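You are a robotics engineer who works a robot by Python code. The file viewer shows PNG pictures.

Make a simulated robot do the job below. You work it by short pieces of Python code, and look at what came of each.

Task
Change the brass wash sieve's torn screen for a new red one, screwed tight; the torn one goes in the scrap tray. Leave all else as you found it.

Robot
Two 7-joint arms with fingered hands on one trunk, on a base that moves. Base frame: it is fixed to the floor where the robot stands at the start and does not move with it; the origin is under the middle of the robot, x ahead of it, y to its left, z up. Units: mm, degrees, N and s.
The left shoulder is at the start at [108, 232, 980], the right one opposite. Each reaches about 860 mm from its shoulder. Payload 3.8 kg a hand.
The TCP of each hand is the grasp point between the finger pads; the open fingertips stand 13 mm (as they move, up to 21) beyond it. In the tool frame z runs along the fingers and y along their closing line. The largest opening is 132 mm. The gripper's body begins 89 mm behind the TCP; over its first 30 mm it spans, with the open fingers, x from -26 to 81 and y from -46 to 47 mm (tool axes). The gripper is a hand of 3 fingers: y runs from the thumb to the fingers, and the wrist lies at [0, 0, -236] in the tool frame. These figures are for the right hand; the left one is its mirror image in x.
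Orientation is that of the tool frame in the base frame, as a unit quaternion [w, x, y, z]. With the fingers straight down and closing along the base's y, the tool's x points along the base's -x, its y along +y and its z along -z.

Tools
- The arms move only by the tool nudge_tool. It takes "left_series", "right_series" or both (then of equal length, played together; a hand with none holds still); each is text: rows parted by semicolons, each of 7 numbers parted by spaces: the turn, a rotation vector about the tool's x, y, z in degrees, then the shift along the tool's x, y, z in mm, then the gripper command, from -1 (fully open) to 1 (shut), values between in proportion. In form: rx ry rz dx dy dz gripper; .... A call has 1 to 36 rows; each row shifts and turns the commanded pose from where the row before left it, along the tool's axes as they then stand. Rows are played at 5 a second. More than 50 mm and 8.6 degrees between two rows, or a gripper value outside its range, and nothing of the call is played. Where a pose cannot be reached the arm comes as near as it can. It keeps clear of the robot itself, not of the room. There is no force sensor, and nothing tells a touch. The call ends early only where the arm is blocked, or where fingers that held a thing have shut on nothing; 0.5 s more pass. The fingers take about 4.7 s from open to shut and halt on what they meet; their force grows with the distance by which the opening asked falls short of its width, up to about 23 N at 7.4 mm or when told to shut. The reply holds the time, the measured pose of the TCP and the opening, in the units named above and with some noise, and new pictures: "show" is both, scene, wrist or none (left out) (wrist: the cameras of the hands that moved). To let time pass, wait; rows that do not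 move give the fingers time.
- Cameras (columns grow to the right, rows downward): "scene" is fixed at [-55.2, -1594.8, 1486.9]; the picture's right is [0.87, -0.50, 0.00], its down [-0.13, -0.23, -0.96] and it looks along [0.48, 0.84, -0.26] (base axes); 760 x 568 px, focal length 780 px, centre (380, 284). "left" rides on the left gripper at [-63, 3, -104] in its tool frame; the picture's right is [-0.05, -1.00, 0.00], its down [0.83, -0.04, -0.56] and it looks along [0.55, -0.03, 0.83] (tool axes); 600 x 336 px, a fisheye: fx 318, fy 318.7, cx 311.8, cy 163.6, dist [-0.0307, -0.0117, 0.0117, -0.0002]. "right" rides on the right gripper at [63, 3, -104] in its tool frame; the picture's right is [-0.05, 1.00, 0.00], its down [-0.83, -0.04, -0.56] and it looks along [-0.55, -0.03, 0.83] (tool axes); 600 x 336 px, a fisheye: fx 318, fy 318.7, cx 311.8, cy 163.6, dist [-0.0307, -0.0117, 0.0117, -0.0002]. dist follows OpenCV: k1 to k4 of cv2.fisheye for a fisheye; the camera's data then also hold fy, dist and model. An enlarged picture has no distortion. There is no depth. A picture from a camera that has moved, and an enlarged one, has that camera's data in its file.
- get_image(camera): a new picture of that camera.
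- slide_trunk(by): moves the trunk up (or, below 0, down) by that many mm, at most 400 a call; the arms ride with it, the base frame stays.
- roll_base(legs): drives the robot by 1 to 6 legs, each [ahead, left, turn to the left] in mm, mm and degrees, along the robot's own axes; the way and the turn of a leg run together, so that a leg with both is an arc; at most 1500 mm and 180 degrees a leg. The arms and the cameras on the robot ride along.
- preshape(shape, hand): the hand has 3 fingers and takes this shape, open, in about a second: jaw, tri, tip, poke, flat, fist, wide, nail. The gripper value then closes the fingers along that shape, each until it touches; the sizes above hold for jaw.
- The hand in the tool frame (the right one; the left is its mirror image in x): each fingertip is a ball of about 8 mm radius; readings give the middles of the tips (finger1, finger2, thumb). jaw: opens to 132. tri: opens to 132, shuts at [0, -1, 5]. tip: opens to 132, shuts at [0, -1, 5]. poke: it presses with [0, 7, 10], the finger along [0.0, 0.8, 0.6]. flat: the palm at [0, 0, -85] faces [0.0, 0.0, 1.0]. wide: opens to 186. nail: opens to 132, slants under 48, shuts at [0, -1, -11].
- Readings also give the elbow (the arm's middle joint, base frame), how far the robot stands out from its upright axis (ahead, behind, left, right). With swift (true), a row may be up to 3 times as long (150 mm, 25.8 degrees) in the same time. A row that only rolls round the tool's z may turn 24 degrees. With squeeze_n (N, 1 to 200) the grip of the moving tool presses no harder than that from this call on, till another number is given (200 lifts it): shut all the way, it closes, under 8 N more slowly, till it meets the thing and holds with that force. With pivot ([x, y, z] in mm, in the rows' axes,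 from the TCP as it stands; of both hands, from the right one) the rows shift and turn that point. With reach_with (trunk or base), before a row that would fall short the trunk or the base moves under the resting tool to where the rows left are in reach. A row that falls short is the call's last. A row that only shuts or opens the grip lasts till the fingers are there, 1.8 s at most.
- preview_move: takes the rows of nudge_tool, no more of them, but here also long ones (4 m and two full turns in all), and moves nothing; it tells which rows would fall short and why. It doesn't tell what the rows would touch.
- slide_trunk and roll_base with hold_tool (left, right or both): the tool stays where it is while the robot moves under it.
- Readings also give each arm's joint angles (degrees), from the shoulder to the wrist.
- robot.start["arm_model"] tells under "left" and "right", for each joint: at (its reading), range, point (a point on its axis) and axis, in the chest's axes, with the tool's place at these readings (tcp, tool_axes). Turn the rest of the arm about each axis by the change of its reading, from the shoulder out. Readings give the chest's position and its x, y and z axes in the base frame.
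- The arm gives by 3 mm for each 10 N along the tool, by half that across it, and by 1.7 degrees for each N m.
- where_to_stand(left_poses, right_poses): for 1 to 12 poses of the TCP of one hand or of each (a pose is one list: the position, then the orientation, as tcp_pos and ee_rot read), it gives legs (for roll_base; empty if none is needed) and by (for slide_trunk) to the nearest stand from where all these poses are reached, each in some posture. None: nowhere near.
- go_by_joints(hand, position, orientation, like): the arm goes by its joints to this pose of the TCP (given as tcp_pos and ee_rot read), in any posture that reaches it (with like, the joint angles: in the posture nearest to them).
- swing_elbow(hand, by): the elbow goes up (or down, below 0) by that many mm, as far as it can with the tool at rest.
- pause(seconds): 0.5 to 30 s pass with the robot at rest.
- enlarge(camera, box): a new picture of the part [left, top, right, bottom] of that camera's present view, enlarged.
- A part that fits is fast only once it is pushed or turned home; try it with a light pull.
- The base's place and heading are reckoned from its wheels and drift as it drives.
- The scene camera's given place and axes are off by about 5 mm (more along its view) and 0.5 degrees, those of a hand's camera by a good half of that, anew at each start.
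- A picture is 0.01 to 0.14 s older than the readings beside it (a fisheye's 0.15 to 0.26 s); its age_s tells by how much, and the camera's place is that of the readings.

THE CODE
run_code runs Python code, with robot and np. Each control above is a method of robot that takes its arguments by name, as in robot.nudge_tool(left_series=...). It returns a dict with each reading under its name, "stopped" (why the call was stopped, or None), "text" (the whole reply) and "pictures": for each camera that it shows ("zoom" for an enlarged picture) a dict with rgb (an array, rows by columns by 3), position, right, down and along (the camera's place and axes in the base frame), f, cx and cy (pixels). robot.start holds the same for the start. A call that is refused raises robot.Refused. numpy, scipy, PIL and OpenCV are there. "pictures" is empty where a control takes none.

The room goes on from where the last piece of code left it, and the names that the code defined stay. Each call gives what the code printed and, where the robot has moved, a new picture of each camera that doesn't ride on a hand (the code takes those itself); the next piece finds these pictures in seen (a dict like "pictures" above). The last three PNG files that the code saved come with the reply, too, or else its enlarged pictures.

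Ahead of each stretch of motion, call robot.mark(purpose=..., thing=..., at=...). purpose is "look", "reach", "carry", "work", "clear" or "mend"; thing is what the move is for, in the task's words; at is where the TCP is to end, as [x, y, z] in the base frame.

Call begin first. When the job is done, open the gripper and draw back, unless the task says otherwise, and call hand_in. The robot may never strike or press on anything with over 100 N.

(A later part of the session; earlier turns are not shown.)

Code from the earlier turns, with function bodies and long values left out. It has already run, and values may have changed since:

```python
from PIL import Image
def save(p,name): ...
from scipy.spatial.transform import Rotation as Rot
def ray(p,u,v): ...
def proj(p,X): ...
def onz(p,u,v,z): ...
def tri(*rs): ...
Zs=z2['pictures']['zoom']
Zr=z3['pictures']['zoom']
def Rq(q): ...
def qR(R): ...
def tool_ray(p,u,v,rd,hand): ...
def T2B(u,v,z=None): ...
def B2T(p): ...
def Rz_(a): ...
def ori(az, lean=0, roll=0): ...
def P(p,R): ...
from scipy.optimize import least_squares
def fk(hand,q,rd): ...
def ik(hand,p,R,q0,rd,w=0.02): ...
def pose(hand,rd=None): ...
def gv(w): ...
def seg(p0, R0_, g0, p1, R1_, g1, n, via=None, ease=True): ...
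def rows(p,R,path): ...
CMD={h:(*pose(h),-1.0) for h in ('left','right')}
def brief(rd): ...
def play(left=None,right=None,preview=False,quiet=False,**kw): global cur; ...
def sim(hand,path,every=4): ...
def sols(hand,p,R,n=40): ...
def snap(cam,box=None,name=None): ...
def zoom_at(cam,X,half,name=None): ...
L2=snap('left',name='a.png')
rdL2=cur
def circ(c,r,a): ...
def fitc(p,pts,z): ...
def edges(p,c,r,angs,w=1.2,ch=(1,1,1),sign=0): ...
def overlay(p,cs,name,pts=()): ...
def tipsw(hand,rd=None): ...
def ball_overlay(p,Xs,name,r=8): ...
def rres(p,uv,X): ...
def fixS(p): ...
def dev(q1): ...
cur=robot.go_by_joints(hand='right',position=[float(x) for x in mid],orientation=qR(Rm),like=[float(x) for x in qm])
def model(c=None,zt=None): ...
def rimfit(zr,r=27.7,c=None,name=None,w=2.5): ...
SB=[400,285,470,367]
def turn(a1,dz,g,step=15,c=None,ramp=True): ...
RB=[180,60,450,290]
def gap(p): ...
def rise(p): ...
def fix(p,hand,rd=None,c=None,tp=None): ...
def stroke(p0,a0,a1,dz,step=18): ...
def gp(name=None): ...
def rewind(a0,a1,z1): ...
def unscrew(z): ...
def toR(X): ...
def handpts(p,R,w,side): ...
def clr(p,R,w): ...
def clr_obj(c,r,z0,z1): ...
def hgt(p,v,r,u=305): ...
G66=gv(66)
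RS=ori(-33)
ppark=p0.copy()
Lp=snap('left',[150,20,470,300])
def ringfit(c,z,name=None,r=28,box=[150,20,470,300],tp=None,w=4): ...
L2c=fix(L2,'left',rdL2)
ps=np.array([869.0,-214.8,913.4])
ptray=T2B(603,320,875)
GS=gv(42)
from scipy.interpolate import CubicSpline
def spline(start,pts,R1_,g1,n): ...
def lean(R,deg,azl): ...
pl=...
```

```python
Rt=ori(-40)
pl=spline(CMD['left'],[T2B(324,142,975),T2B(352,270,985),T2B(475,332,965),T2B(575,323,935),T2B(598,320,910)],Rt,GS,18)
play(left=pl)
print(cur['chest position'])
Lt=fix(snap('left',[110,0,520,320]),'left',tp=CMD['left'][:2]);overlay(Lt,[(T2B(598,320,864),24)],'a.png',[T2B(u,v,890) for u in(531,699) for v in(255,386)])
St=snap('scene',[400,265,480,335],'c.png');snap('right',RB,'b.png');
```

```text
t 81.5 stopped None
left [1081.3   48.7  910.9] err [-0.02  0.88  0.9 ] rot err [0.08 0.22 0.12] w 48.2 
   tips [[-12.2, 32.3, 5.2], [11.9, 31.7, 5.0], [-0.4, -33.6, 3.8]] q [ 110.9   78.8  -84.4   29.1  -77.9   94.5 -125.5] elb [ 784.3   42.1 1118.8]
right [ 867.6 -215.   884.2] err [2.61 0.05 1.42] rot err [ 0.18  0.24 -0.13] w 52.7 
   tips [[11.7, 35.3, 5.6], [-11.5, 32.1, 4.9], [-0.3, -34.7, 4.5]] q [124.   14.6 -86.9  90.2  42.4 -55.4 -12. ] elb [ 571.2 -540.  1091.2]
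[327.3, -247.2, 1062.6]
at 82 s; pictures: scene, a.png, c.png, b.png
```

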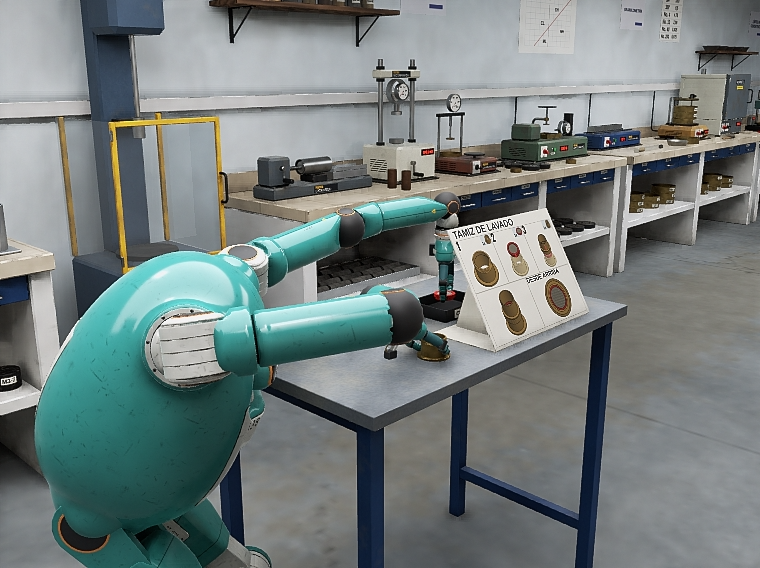

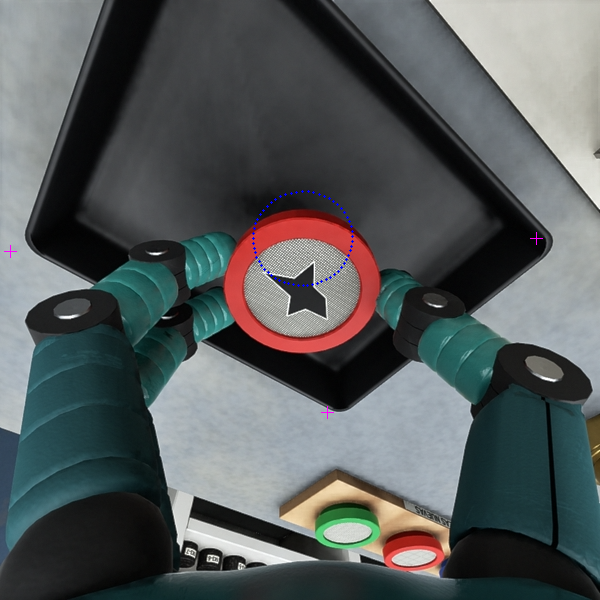

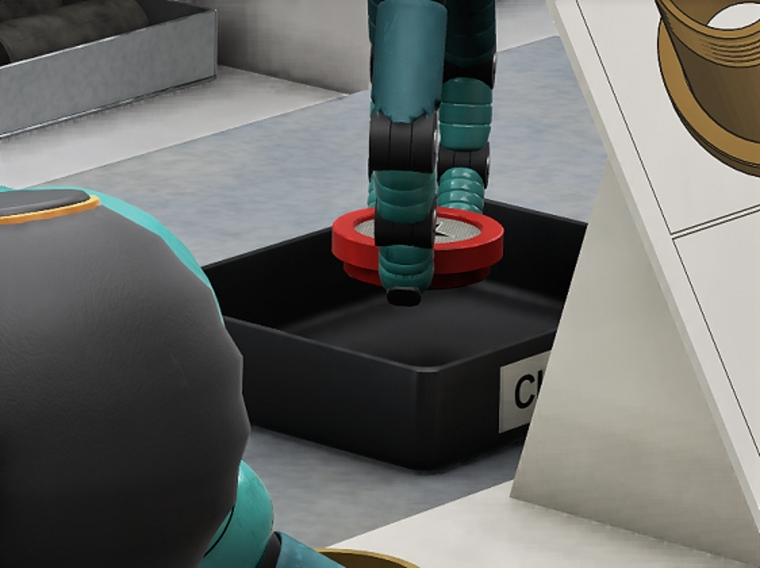

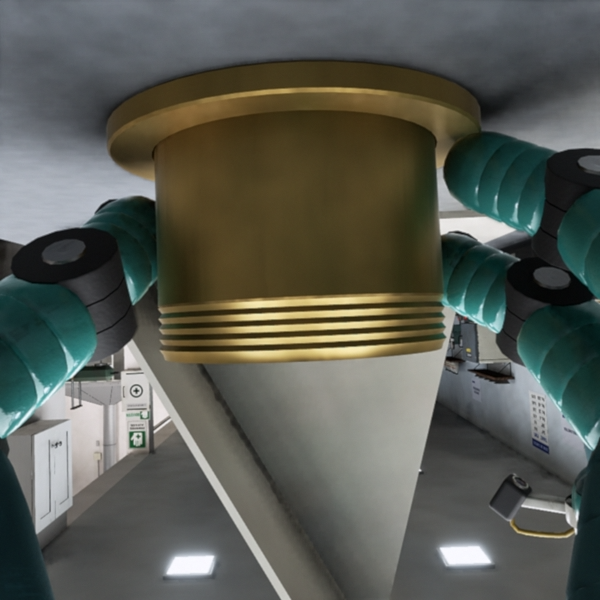

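```python
ptray=T2B(598,317,876)
play(left=seg(*CMD['left'],ptray,Rt,GS,5)+[(ptray,Rt,gv(65))])
snap('left',[110,0,520,320],'a.png');snap('scene',[400,265,480,335],'c.png')
print(tri(ray(Lt,413.5,556),ray(L2c,569,183),ray(fixS(Zr),380,263)))
print(onz(Lt,413.5,556,883),onz(L2c,569,183,883),onz(fixS(Zr),380,263,883))
```

```text
t 84.0 stopped None
left [1081.    43.6  878.3] err [-1.17 -1.34  2.3 ] rot err [ 0.28 -0.23  0.12] w 67.6 
   tips [[-12.3, 43.1, 5.0], [12.0, 43.1, 4.6], [0.0, -41.0, 4.0]] q [ 106.5   79.6  -83.6   33.4  -76.4   90.1 -123. ] elb [ 779.9   52.2 1104.8]
right [ 867.5 -215.   884.2] err [2.51 0.05 1.42] rot err [ 0.25  0.15 -0.24] w 52.7 
   tips [[11.7, 35.3, 5.6], [-11.5, 32.1, 4.9], [-0.3, -34.7, 4.5]] q [123.9  14.5 -86.9  90.1  42.3 -55.4 -11.9] elb [ 573.  -535.7 1088.9]
(array([761.7 , 152.06, 881.31]), [3.4, 2.5, 0.9])
[774.25 145.81 883.  ] [761.51 154.11 883.  ] [760.07 149.68 883.  ]
at 84 s; pictures: scene, a.png, c.png
```

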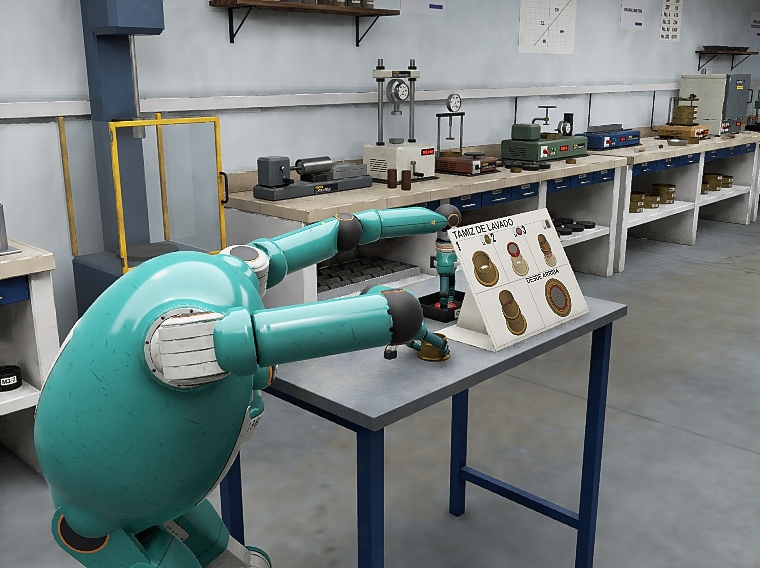

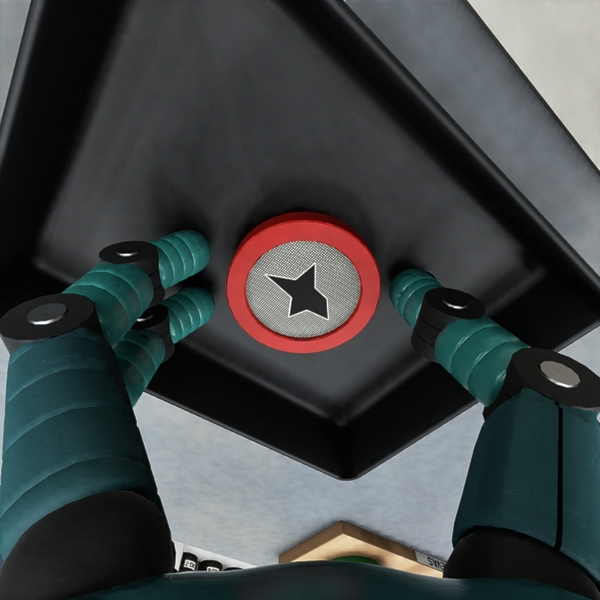

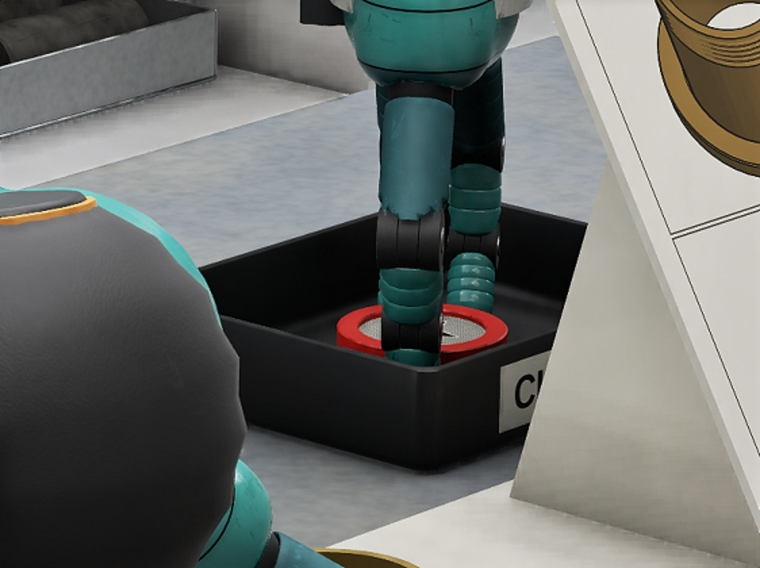

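```python
CR=np.array([762,152.]);G68=gv(68)
pl=[(ptray+[0,0,d],Rt,gv(65)) for d in(8,24,44)]
pl+=spline(pl[-1],[T2B(560,345,945),T2B(420,455,950),np.r_[CR,915]],RS,G68,14)
pb=[(np.r_[CR,881],RS,G68),(np.r_[CR,915],RS,G68)]
pb+=spline(pb[-1],[T2B(328,440,960),T2B(328,290,985),T2B(324,150,975),ps+[0,0,24]],RS,G68,16)
play(left=pl+pb,preview=True);sim('left',pl+pb)
```

```text
left hand would fall short: row 17 (row 17: joint 2 at its end (1 is at the shoulder); short by 11.0 mm and 0.0 degrees; another posture of the arm reaches the last pose; with reach_with the robot looks for a place from which the rows are in reach)
left fingertips at the last pose, as now bent (base frame): [[902.0, -185.0, 932.0], [882.0, -172.0, 932.0], [847.0, -250.0, 933.0]]
0 [ 107.   78.  -84.   30.  -77.   91. -125.] 0.0 elbow [ 783.   42. 1107.]
4 [ 113.   88.  -84.   44.  -78.   96. -118.] 0.0 elbow [ 761.   82. 1137.]
8 [ 114.  111.  -83.   78.  -75.   96. -105.] 0.0 elbow [ 673.  180. 1158.]
12 [ 113.  134.  -87.  105.  -73.   91. -100.] 0.0 elbow [ 556.  236. 1162.]
16 [112. 147. -90. 118. -74.  87. -99.] 5.4 elbow [ 485.  246. 1161.]
20 [112. 145. -85. 119. -72.  90. -94.] 0.0 elbow [ 497.  245. 1163.]
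24 [113. 130. -74. 119. -68.  96. -77.] 0.0 elbow [ 580.  227. 1168.]
28 [117. 104. -69. 112. -69. 100. -57.] 0.0 elbow [ 701.  153. 1164.]
32 [117.  87. -71. 103. -74.  98. -49.] 0.0 elbow [ 760.   75. 1153.]
34 [115.  84. -72. 104. -76.  94. -47.] 0.0 elbow [ 767.   65. 1144.]
at 84 s; pictures: scene
```

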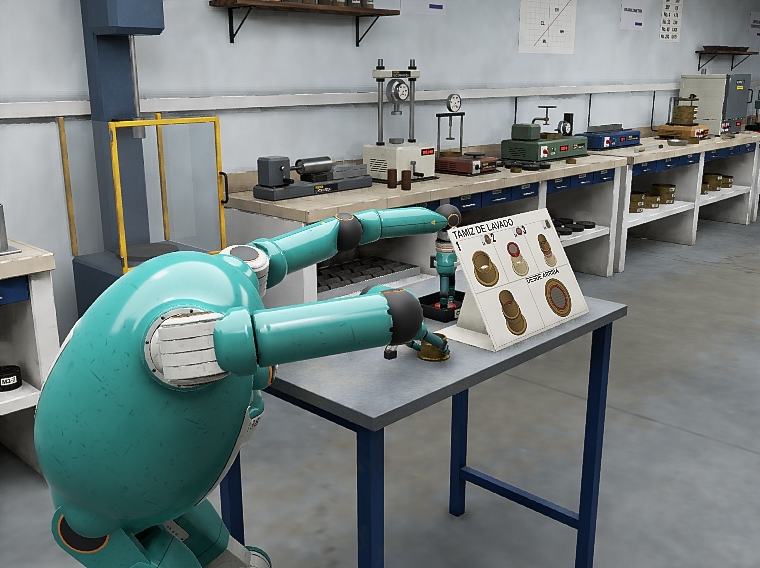

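```python
sols('left',np.r_[CR,885],RS,25)
for n,zt,zm in((18,915,950),(14,905,930),(18,905,925)):
    pl=[(ptray+[0,0,d],Rt,gv(65)) for d in(8,24,40)]
    pl+=spline(pl[-1],[T2B(560,345,zm),T2B(420,455,zm),np.r_[CR,zt]],RS,G68,n)
    print(n,zt,zm);play(left=pl+[(np.r_[CR,881],RS,G68),(np.r_[CR,915],RS,G68)],preview=True)
```

```text
[517. 270. 997.] [ -19.   66.   69.  118.   88. -115.   89.]
[517. 270. 997.] [ -19.   66.   69.  118.   88. -115.   89.]
[ 795. -135. 1045.] [108.  34.  94. 121.  88. 105. 135.]
[ 501.  280. 1051.] [ -34.   70.   73.  118.   93. -103.   89.]
[ 794. -143. 1081.] [115.  35.  97. 121.  85.  97. 135.]
[ 793. -143. 1084.] [116.  35.  97. 121.  84.  97. 135.]
[ 492.  279. 1099.] [-48.  72.  77. 118.  97. -94.  88.]
[ 790. -146. 1117.] [122.  36.  99. 120.  81.  90. 136.]
[ 489.  269. 1158.] [-66.  74.  84. 118. 103. -82.  86.]
[ 691.  -55. 1325.] [ 170.   50.  113.  120. -134.  -43.  -20.]
[ 691.  -55. 1325.] [ 170.   50.  113.  120. -134.  -43.  -20.]
18 915 950
left hand would fall short: row 21 (row 21: joint 2 at its end (1 is at the shoulder); short by 10.0 mm and 0.0 degrees; another posture of the arm reaches the last pose; with reach_with the robot looks for a place from which the rows are in reach)
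left fingertips at the last pose, as now bent (base frame): [[795.0, 181.0, 910.0], [775.0, 194.0, 910.0], [739.0, 117.0, 911.0]]
14 905 930
left hand would fall short: row 17 (row 17: joint 2 at its end (1 is at the shoulder); short by 10.0 mm and 0.0 degrees; another posture of the arm reaches the last pose; with reach_with the robot looks for a place from which the rows are in reach)
left fingertips at the last pose, as now bent (base frame): [[794.0, 181.0, 909.0], [774.0, 194.0, 909.0], [739.0, 117.0, 910.0]]
18 905 925
left hand would fall short: row 21 (row 21: joint 2 at its end (1 is at the shoulder); short by 9.0 mm and 0.0 degrees; another posture of the arm reaches the last pose; with reach_with the robot looks for a place from which the rows are in reach)
left fingertips at the last pose, as now bent (base frame): [[795.0, 181.0, 910.0], [774.0, 194.0, 910.0], [739.0, 117.0, 911.0]]
at 84 s; pictures: scene
```

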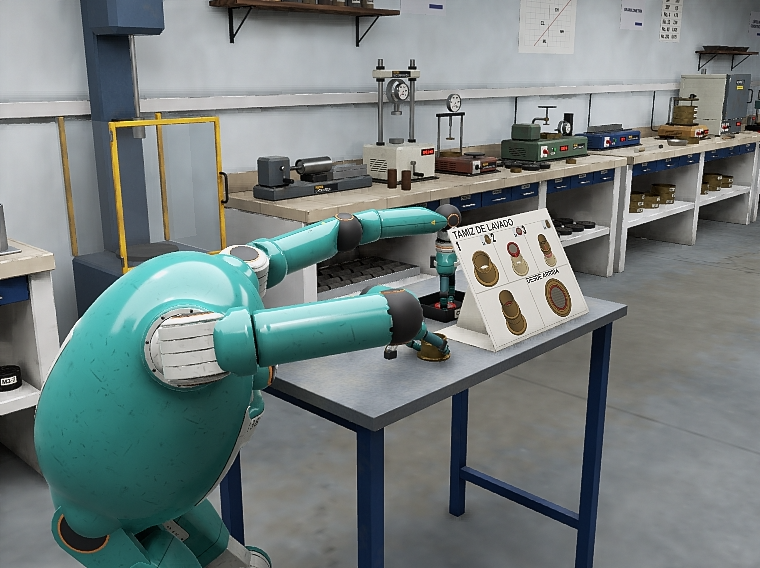

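```python
for ln in(3,4,5,6):
    RN=ori(-33,-ln)
    pl=[(ptray+[0,0,d],Rt,gv(65)) for d in(8,24,42)]
    pl+=spline(pl[-1],[T2B(560,345,940),T2B(420,455,945),np.r_[CR,912]],RN,G68,14)
    print(ln);play(left=pl+[(np.r_[CR+[-3,2],881],RN,G68),(np.r_[CR+[-3,2],915],RN,G68)],preview=True)
```

```text
3
left hand would fall short: row 19 (row 19: joint 2 at its end (1 is at the shoulder); short by 12.0 mm and 0.0 degrees; another posture of the arm reaches the last pose; with reach_with the robot looks for a place from which the rows are in reach)
left fingertips at the last pose, as now bent (base frame): [[791.0, 183.0, 909.0], [771.0, 196.0, 910.0], [735.0, 119.0, 911.0]]
4
every row is in reach
left fingertips at the last pose, as now bent (base frame): [[791.0, 183.0, 909.0], [771.0, 196.0, 910.0], [735.0, 119.0, 911.0]]
5
every row is in reach
left fingertips at the last pose, as now bent (base frame): [[791.0, 183.0, 909.0], [771.0, 196.0, 911.0], [735.0, 119.0, 911.0]]
6
every row is in reach
left fingertips at the last pose, as now bent (base frame): [[791.0, 183.0, 908.0], [771.0, 196.0, 911.0], [735.0, 119.0, 911.0]]
at 84 s; pictures: scene
```

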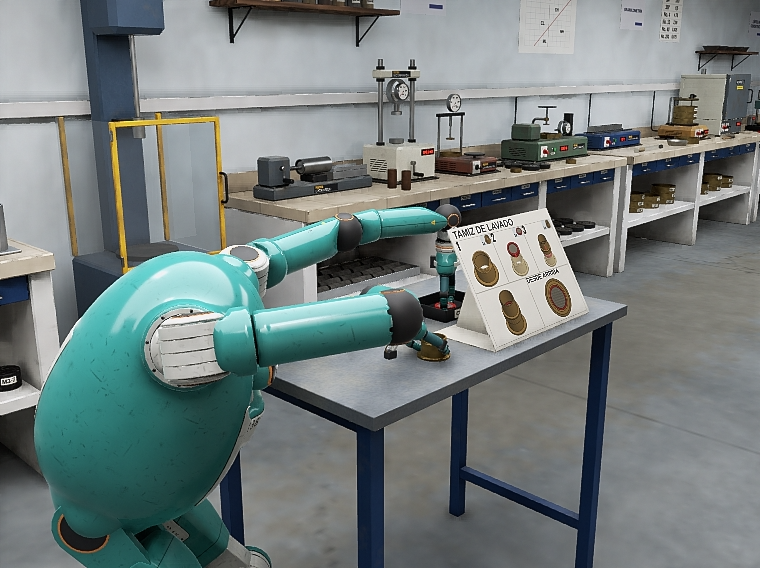

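```python
def ikfree(p,R,ez,q0=np.array([112,147,-90,118,-74,87,-99.])):
    def f(q):
        a,B,pt=fk('left',q,cur);return np.r_[a-p,Rot.from_matrix(B@R.T).as_rotvec()*300,pt[3][2]-ez]
    return least_squares(f,q0).x
for ez in(1100,1130,1160,1190,1220,1250):
    print(ez,[(ln,round(ikfree(np.r_[CR,z],ori(-33,-ln),ez)[1],1)) for ln in(0,3,6) for z in(882,912)])
print([(azl,round(ikfree(np.r_[CR,900],lean(RS,-5,azl),1160)[1],1)) for azl in(-90,-60,-33,0,30)])
```

```text
1100 [(0, np.float64(149.6)), (0, np.float64(149.1)), (3, np.float64(147.5)), (3, np.float64(147.0)), (6, np.float64(145.3)), (6, np.float64(144.9))]
1130 [(0, np.float64(148.5)), (0, np.float64(148.5)), (3, np.float64(146.3)), (3, np.float64(146.3)), (6, np.float64(144.1)), (6, np.float64(144.1))]
1160 [(0, np.float64(147.7)), (0, np.float64(148.2)), (3, np.float64(145.5)), (3, np.float64(146.0)), (6, np.float64(143.2)), (6, np.float64(143.8))]
1190 [(0, np.float64(147.3)), (0, np.float64(148.4)), (3, np.float64(145.1)), (3, np.float64(146.2)), (6, np.float64(142.9)), (6, np.float64(144.0))]
1220 [(0, np.float64(147.4)), (0, np.float64(149.0)), (3, np.float64(145.4)), (3, np.float64(146.9)), (6, np.float64(143.3)), (6, np.float64(144.8))]
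1250 [(0, np.float64(148.1)), (0, np.float64(150.1)), (3, np.float64(146.2)), (3, np.float64(148.2)), (6, np.float64(144.4)), (6, np.float64(146.3))]
[(-90, np.float64(146.7)), (-60, np.float64(145.1)), (-33, np.float64(144.4)), (0, np.float64(144.5)), (30, np.float64(145.5))]
at 84 s; pictures: none, as the robot has not moved
```

```python
RN=ori(-33,-6)
robot.mark(purpose='reach',thing='new red screen',at=[762,152,882])
pl=[(ptray+[0,0,d],Rt,gv(67)) for d in(8,24,42)]
pl+=spline(pl[-1],[T2B(560,345,940),T2B(420,455,945),np.r_[CR,910]],RN,G68,14)
play(left=pl)
snap('left',name='b.png')
print(ringfit(CR,883,'a.png',w=7),ringfit(CR,883,tp=pose('left'),w=7))
snap('scene',[260,260,380,350],'c.png');
```

```text
t 87.8 stopped None
left [761.8 151.4 909.1] err [-0.2 -0.6 -0.9] rot err [ 0.13 -0.06  0.19] w 67.3 
   tips [[-11.8, 42.4, 5.2], [11.7, 41.6, 4.8], [-0.4, -42.2, 4.1]] q [111.2 143.9 -90.4 118.3 -74.7  90.6 -96. ] elb [ 505.1  246.7 1163.6]
right [ 867.6 -215.   884.2] err [2.61 0.05 1.42] rot err [0.24 0.25 0.02] w 52.7 
   tips [[11.7, 35.3, 5.6], [-11.5, 32.1, 4.9], [-0.3, -34.7, 4.5]] q [123.8  14.6 -87.   90.1  42.3 -55.3 -11.9] elb [ 573.3 -539.8 1092.6]
(array([754.83, 148.34]), 0.15, (array([755.6 , 147.85,  28.74]), 0.05)) (array([755.44, 147.47]), 0.13, (array([755.97, 147.11,  28.52]), 0.05))
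at 88 s; pictures: scene, b.png, a.png, c.png
```

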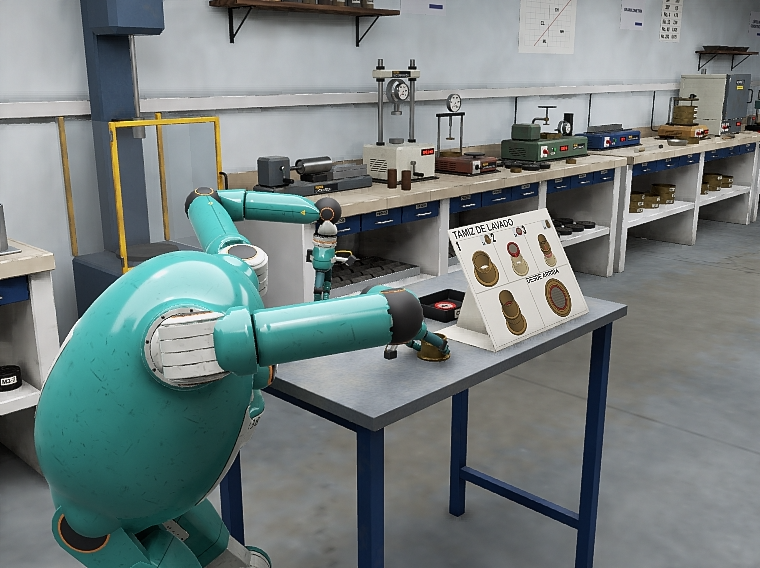

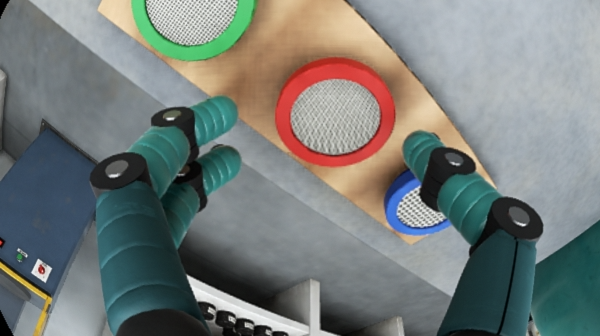

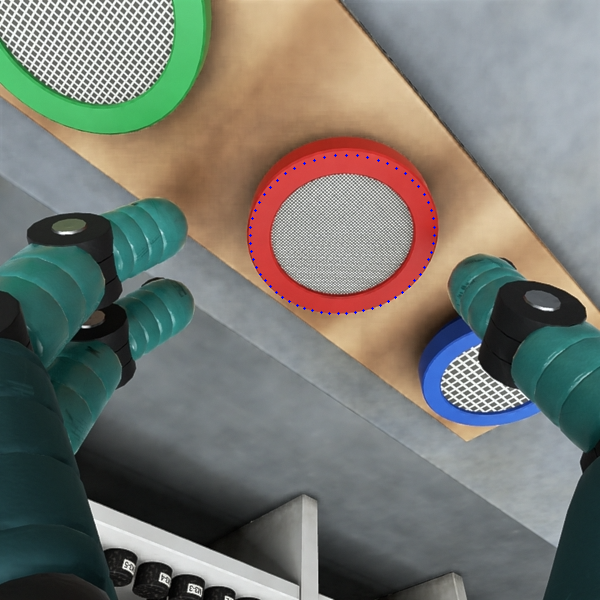

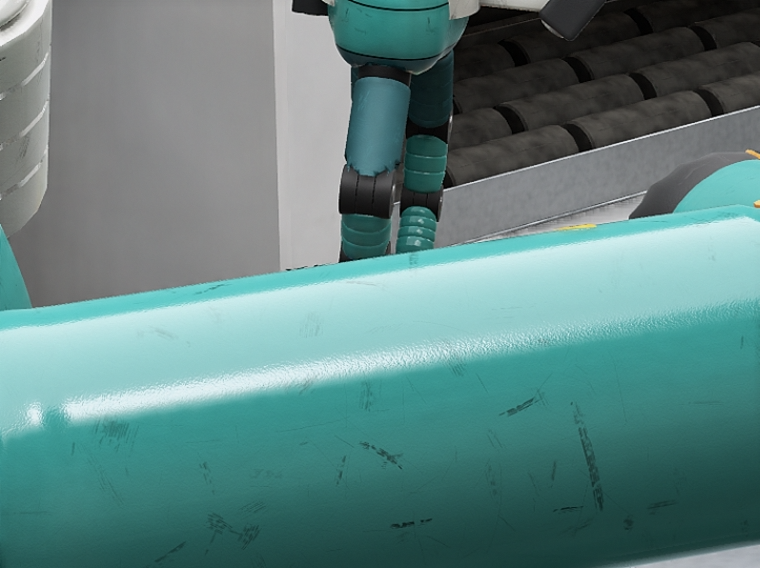

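```python
print(ringfit(np.array([756.6,147.3]),885))
pn=np.array([757.0,147.0,886.0])
play(left=seg(*CMD['left'],pn,RN,G68,5,via=pn+[0,0,16]))
for z in(884,885,886): print(z,ringfit(pn[:2],z,'a.png'))
```

```text
(array([756.47, 147.56]), 0.07, (array([756.8 , 147.35,  28.31]), 0.04))
t 89.1 stopped None
left [756.5 145.3 884.6] err [-0.5 -1.7 -1.4] rot err [0.05 0.08 0.2 ] w 67.3 
   tips [[-11.8, 42.4, 5.2], [11.7, 41.6, 4.8], [-0.4, -42.2, 4.1]] q [110.2 144.  -93.7 120.8 -76.2  86.3 -94.8] elb [ 504.1  246.1 1163.6]
right [ 867.6 -215.   884.2] err [2.61 0.05 1.42] rot err [0.24 0.25 0.02] w 52.7 
   tips [[11.7, 35.3, 5.6], [-11.5, 32.1, 4.9], [-0.3, -34.7, 4.5]] q [123.8  14.6 -87.   90.1  42.3 -55.3 -11.9] elb [ 573.3 -539.8 1092.6]
884 (array([762.09, 145.54]), 0.09, (array([761.89, 145.66,  27.82]), 0.05))
885 (array([761.66, 144.8 ]), 0.16, (array([761.62, 144.84,  27.95]), 0.17))
886 (array([757.64, 144.17]), 0.94, (array([758.04, 143.94,  28.35]), 0.91))
at 89 s; pictures: scene, a.png
```

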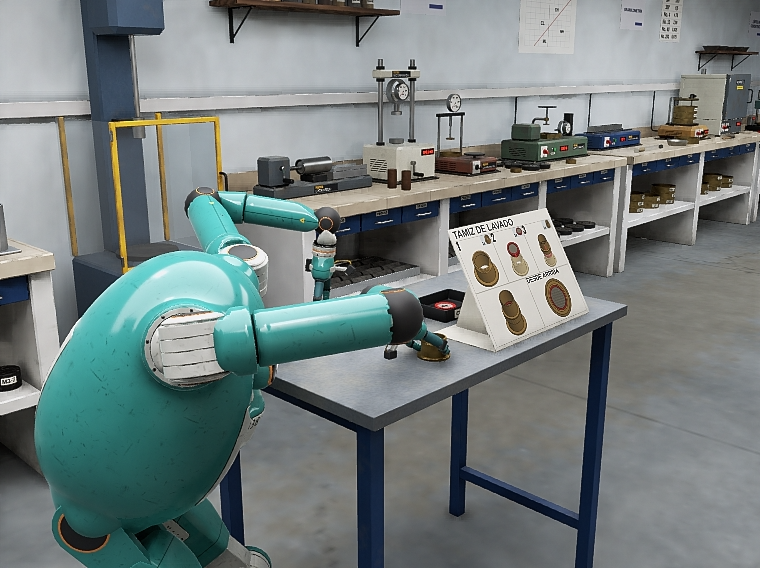

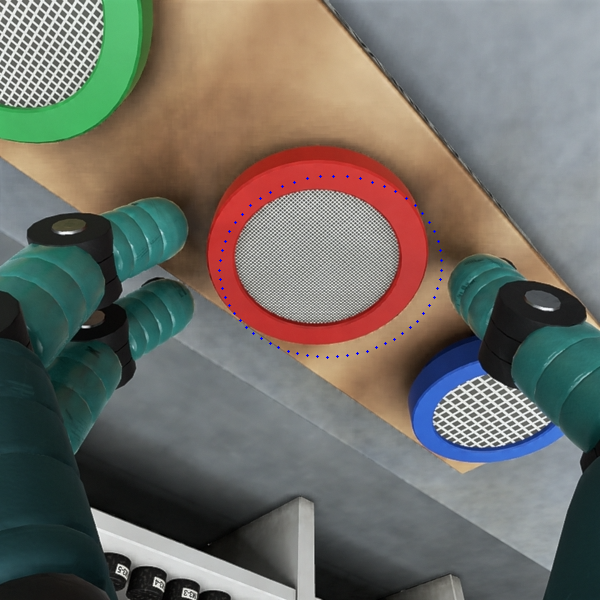

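```python
Lx=snap('left',[150,20,470,300])
print(onz(fix(Lx,'left',tp=(np.r_[CR,910],RN)),467,441,870),onz(fix(Lx,'left',tp=(pn,RN)),464,473,870))
cur=robot.pause(seconds=0.5);print(pose('left')[0])
for z in(883,884,885): print(z,ringfit(np.array([761,146.]),z,'a.png'))
```

```text
[618.56 150.69 870.  ] [627.88 148.37 870.  ]
[756.6 145.6 884.7]
883 (array([758.35, 147.89]), 0.24, (array([759.37, 147.18,  29.02]), 0.05))
884 (array([759.23, 147.39]), 0.15, (array([759.89, 146.93,  28.66]), 0.06))
885 (array([760.14, 146.84]), 0.13, (array([760.6 , 146.52,  28.45]), 0.04))
at 90 s; pictures: scene, a.png
```

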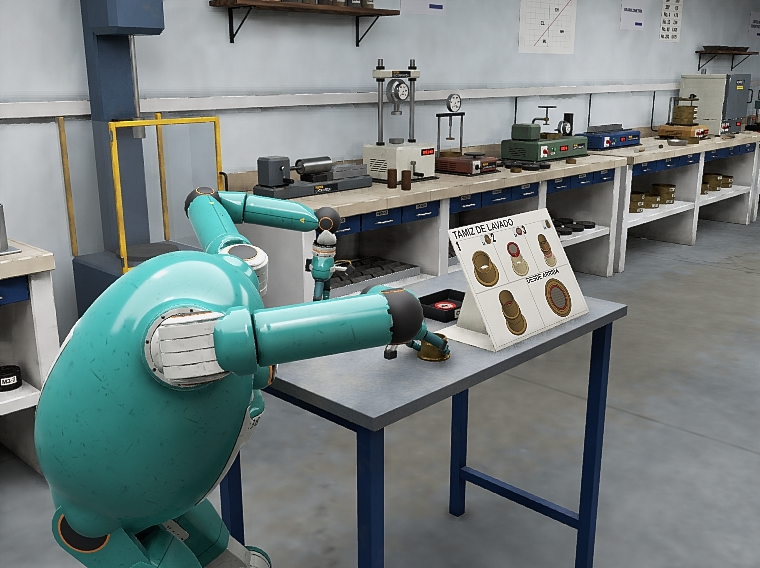

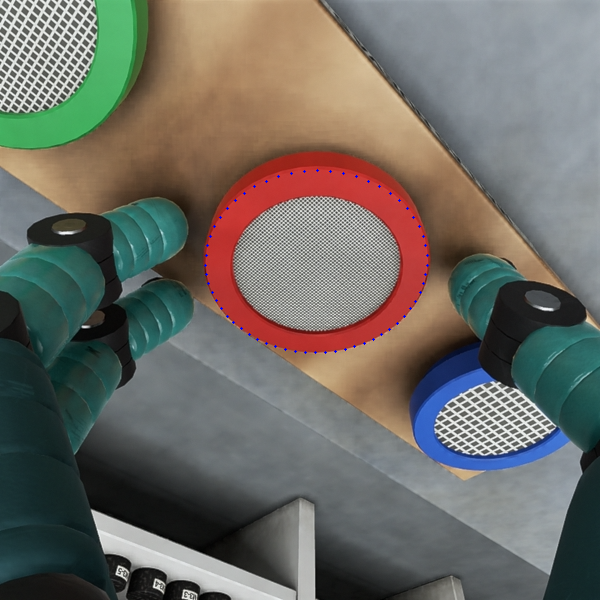

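```python
pn=np.array([760.2,145.7,886.0])
robot.mark(purpose='reach',thing='new red screen',at=[float(x) for x in pn])
play(left=[(pn,RN,gv(62)),(pn,RN,gv(57)),(pn,RN,GS)],squeeze_n=12)
print(ringfit(pn[:2],884,'b.png'))
robot.mark(purpose='carry',thing='new red screen',at=[869,-215,915])
if 45<cur['left_gripper_width']<57:
    play(left=[(pn+[0,0,d],RN,GS) for d in(3,10,22)]);snap('left',[150,20,470,300],'a.png')
```

```text
t 90.8 stopped None
left [759.1 145.1 886.1] err [-1.1 -0.6  0.1] rot err [0.05 0.08 0.2 ] w 49.5 
   tips [[-13.1, 32.5, 4.8], [12.3, 33.3, 5.3], [0.5, -31.8, 4.2]] q [110.2 143.4 -93.7 120.3 -76.2  86.3 -94.7] elb [ 509.9  243.5 1164.5]
right [ 867.6 -215.   884.2] err [2.61 0.05 1.42] rot err [0.24 0.25 0.02] w 52.7 
   tips [[11.7, 35.3, 5.6], [-11.5, 32.1, 4.9], [-0.3, -34.7, 4.5]] q [123.8  14.6 -87.   90.1  42.3 -55.3 -11.9] elb [ 573.3 -539.8 1092.6]
(array([759.49, 147.93]), 0.11, (array([759.85, 147.73,  28.34]), 0.07))
t 91.9 stopped None
left [758.7 144.9 908.1] err [-1.5 -0.8  0.1] rot err [0.05 0.08 0.2 ] w 49.0 
   tips [[-13.1, 32.5, 4.8], [12.1, 32.5, 5.2], [0.5, -31.8, 4.2]] q [111.6 143.9 -90.4 119.5 -74.7  90.6 -94.8] elb [ 504.1  244.6 1161.9]
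right [ 867.6 -215.   884.2] err [2.61 0.05 1.42] rot err [0.24 0.25 0.02] w 52.7 
   tips [[11.7, 35.3, 5.6], [-11.5, 32.1, 4.9], [-0.3, -34.7, 4.5]] q [123.8  14.6 -87.   90.1  42.3 -55.3 -11.9] elb [ 573.3 -539.8 1092.6]
at 92 s; pictures: scene, b.png, a.png
```

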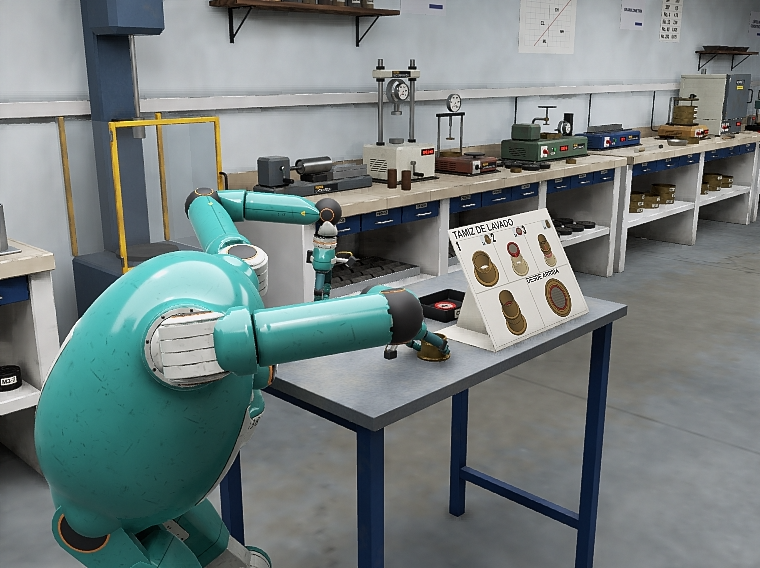

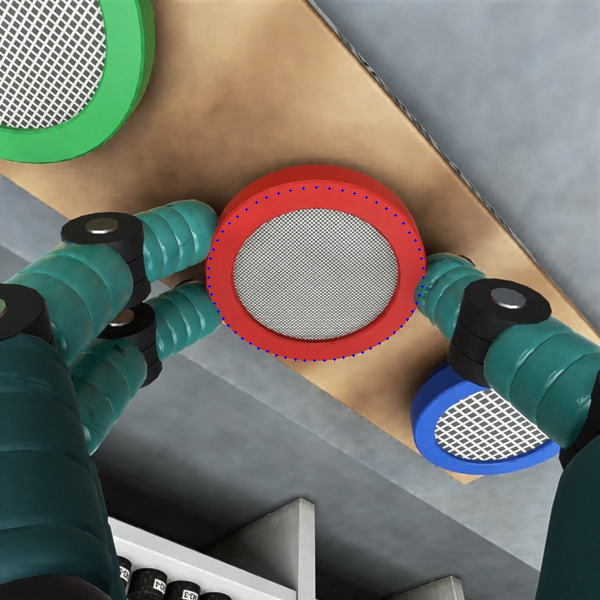

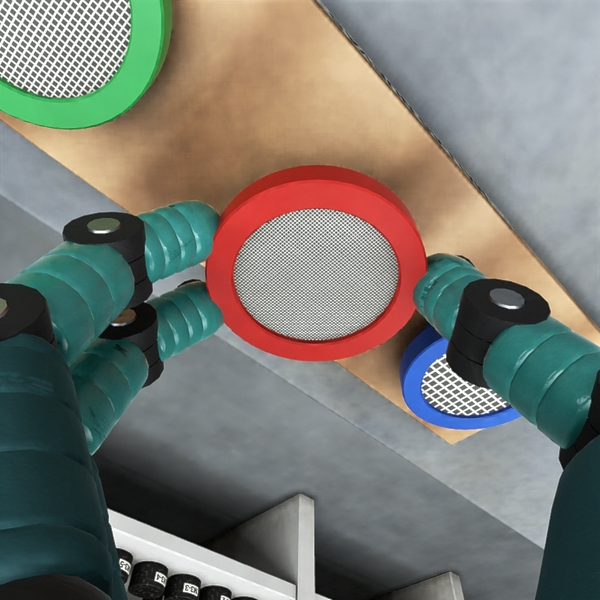

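```python
pi_=np.array([869.9,-216.4,917.0])
pl=spline(CMD['left'],[T2B(322,470,945),T2B(325,310,985),T2B(326,165,982),pi_+[1,2,45]],RN,GS,16)[:-1]+[(pi_+[1,1,42],RN,GS),(pi_+[0,0,28],RN,GS),(pi_+[0,0,17],RN,GS),(pi_+[0,0,11],RN,GS),(pi_+[0,0,10],RN,GS)]
print([clr(p,R,52) for p,R,g in pl]);print([clr_obj(p,28,p[2]-16,p[2]) for p,R,g in pl])
play(left=pl)
Ri=snap('right',RB,'b.png');print(ringfit(pi_[:2]+[0,2],pi_[2]+8,'a.png'));Si=snap('scene',SB,'c.png')
```

```text
[257.7, 248.5, 236.7, 221.1, 201.2, 176.3, 147.6, 117.2, 88.9, 66.6, 51.0, 41.6, 27.8, 21.8, 20.5, 23.0, 17.9, 14.3, 11.9, 11.5]
[280.2, 268.6, 253.3, 233.7, 209.8, 182.0, 151.5, 120.4, 91.8, 68.9, 53.4, 42.9, 34.9, 29.7, 28.6, 30.4, 22.5, 16.7, 12.6, 12.0]
t 96.2 stopped None
left [ 869.7 -215.8  926.9] err [-0.2  0.6 -0.1] rot err [ 0.13 -0.06  0.19] w 49.0 
   tips [[-13.1, 32.5, 4.8], [12.1, 32.5, 5.2], [0.5, -31.8, 4.2]] q [114.   80.3 -73.3  98.1 -74.1  98.3 -49.1] elb [ 776.7   45.7 1133.4]
right [ 867.6 -215.   884.2] err [2.61 0.05 1.42] rot err [0.24 0.25 0.02] w 52.7 
   tips [[11.7, 35.3, 5.6], [-11.5, 32.1, 4.9], [-0.3, -34.7, 4.5]] q [123.9  14.6 -86.9  90.2  42.4 -55.4 -12. ] elb [ 573.3 -539.8 1092.6]
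(array([ 868.76, -214.11]), 0.19, (array([ 869.24, -214.32,   28.44]), 0.1))
at 96 s; pictures: scene, b.png, a.png, c.png
```

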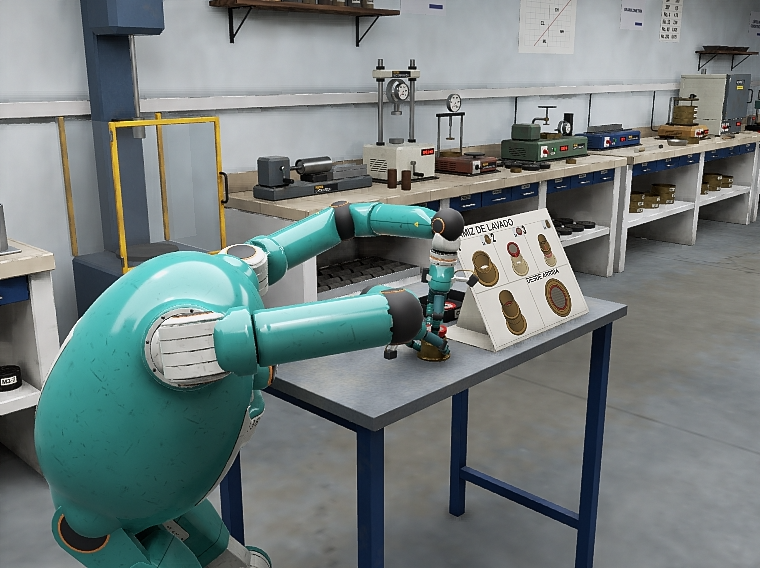

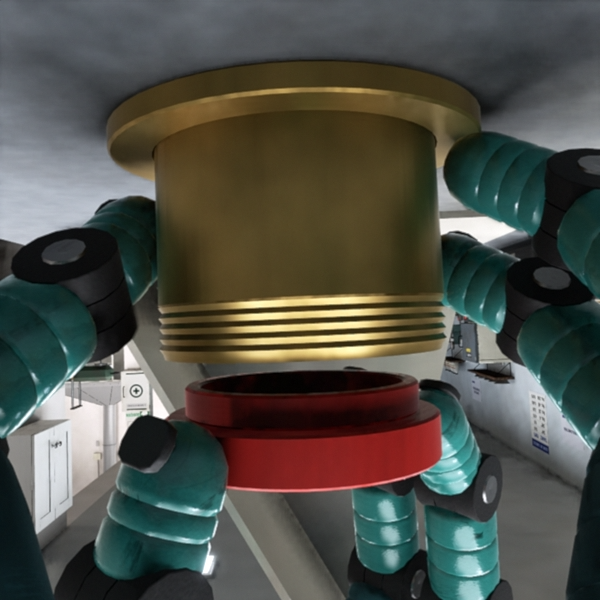

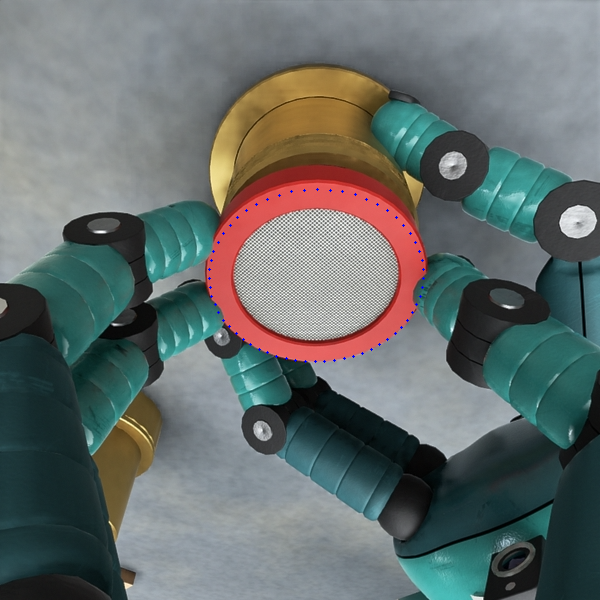

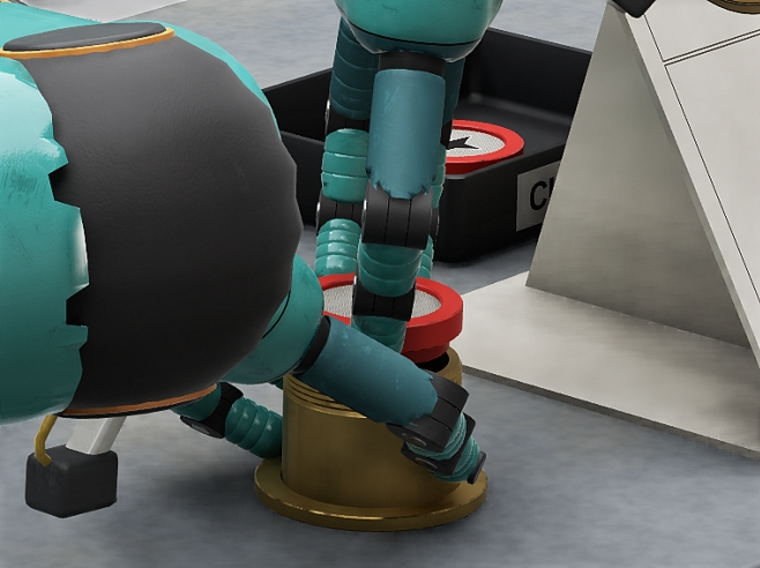

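```python
pi_=np.array([869.1,-216.0,914.7])
play(left=[(pi_+[0,0,d],RN,GS) for d in(10,7,4,2,0,0)])
Ri=snap('right',RB,'b.png');snap('left',[150,20,470,300],'a.png');Si=snap('scene',SB,'c.png')
```

```text
t 97.6 stopped None
left [ 869.2 -216.6  915.1] err [ 0.1 -0.6  0.4] rot err [0.05 0.08 0.2 ] w 49.0 
   tips [[-13.1, 32.5, 4.8], [12.1, 32.5, 5.2], [0.5, -31.8, 4.2]] q [112.8  80.3 -73.5  98.8 -74.8  97.  -48.8] elb [ 778.    45.6 1131.2]
right [ 867.6 -215.   884.2] err [2.61 0.05 1.42] rot err [0.24 0.2  0.03] w 52.7 
   tips [[11.7, 35.3, 5.6], [-11.5, 32.1, 4.9], [-0.3, -34.7, 4.5]] q [123.9  14.6 -86.9  90.2  42.4 -55.3 -11.9] elb [ 573.3 -539.8 1092.6]
at 98 s; pictures: scene, b.png, a.png, c.png
```

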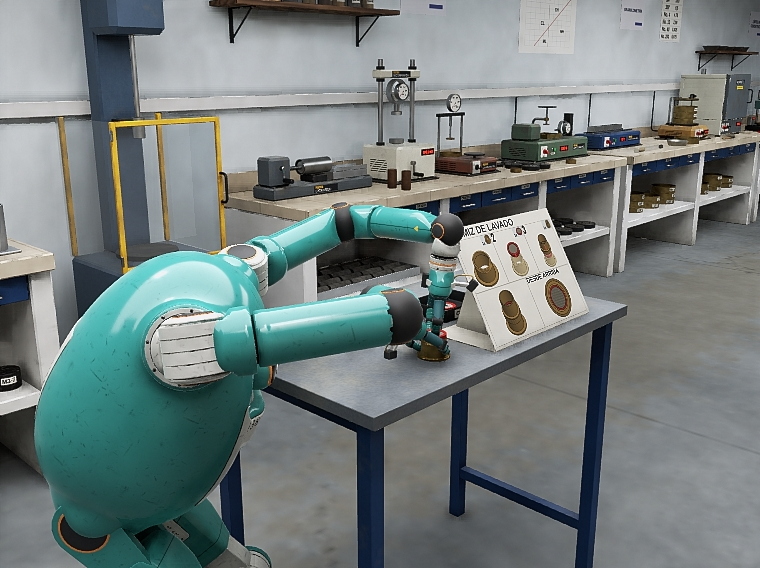

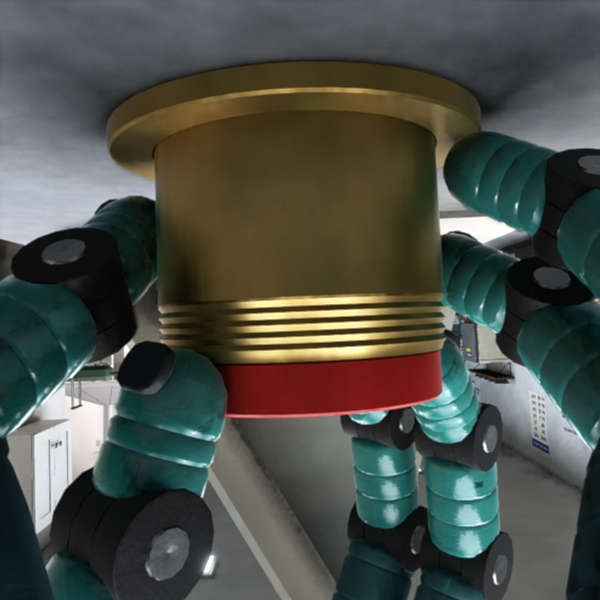

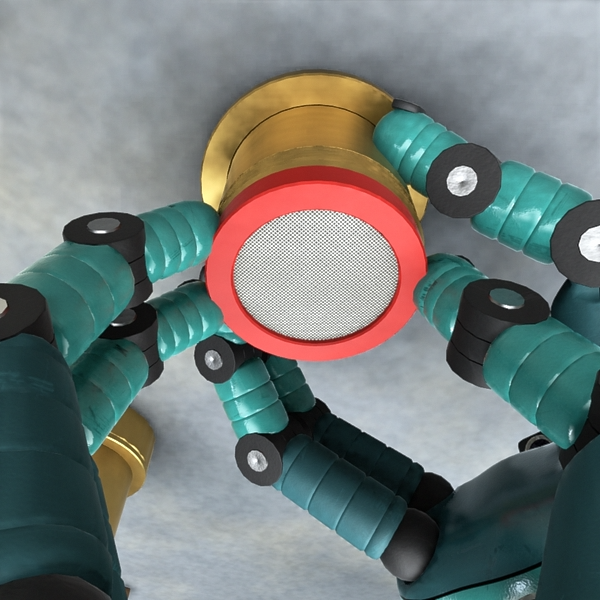

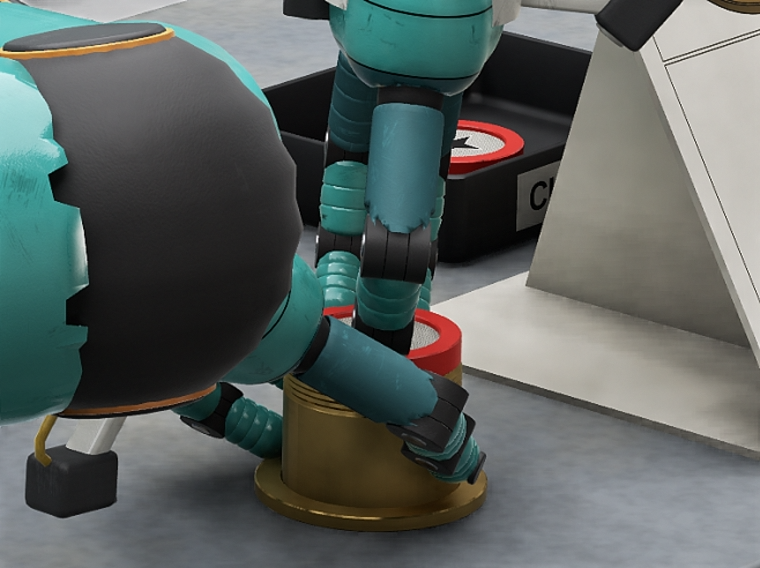

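```python
pi_=pi_+[-0.4,0.4,0]
robot.mark(purpose='clear',thing='new red screen',at=[869,-215,960])
play(left=[(pi_,RN,GS),(pi_,RN,gv(64))],quiet=True);print(cur['left_gripper_width'])
robot.mark(purpose='reach',thing='top of the brass wash sieve',at=[float(x) for x in ppark])
G72=gv(72)
pl=[(pi_+[0,0,d],RN,gv(64)) for d in(7,20,38)]
pl+=seg(*pl[-1],ppark+[0,0,32],ori(5),G72,9,via=[845,-130,1030])+[(ppark+[0,0,d],ori(5),G72) for d in(18,6,0.5,0)]
print([clr(p,R,68) for p,R,g in pl])
play(left=pl)
Rn=snap('right',RB,'b.png');snap('scene',SB,'c.png')
La=snap('left',[150,20,470,300]);Image.fromarray(np.hstack([Lp['rgb'],La['rgb']])).save('a.png')
```

```text
63.0
[2.7, 7.4, 14.2, 16.3, 14.4, 20.4, 34.5, 41.7, 47.1, 52.9, 60.9, 68.2, 63.0, 59.2, 57.4, 57.3]
t 102.4 stopped None
left [808.3 -48.3 917.3] err [-0.97 -0.42  0.1 ] rot err [-0.12  0.11  0.27] w 69.5 
   tips [[-11.8, 42.9, 5.4], [12.3, 43.6, 4.5], [0.2, -44.0, 4.1]] q [106.4 118.1 -73.6 125.2 -71.9  85.6 -23.4] elb [ 640.7  201.1 1166.9]
right [ 867.6 -215.   884.2] err [2.61 0.05 1.42] rot err [0.24 0.25 0.02] w 52.7 
   tips [[11.7, 35.3, 5.6], [-11.5, 32.1, 4.9], [-0.3, -34.7, 4.5]] q [123.9  14.6 -86.9  90.2  42.4 -55.3 -12. ] elb [ 573.3 -539.8 1092.6]
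at 102 s; pictures: scene, b.png, c.png, a.png
```

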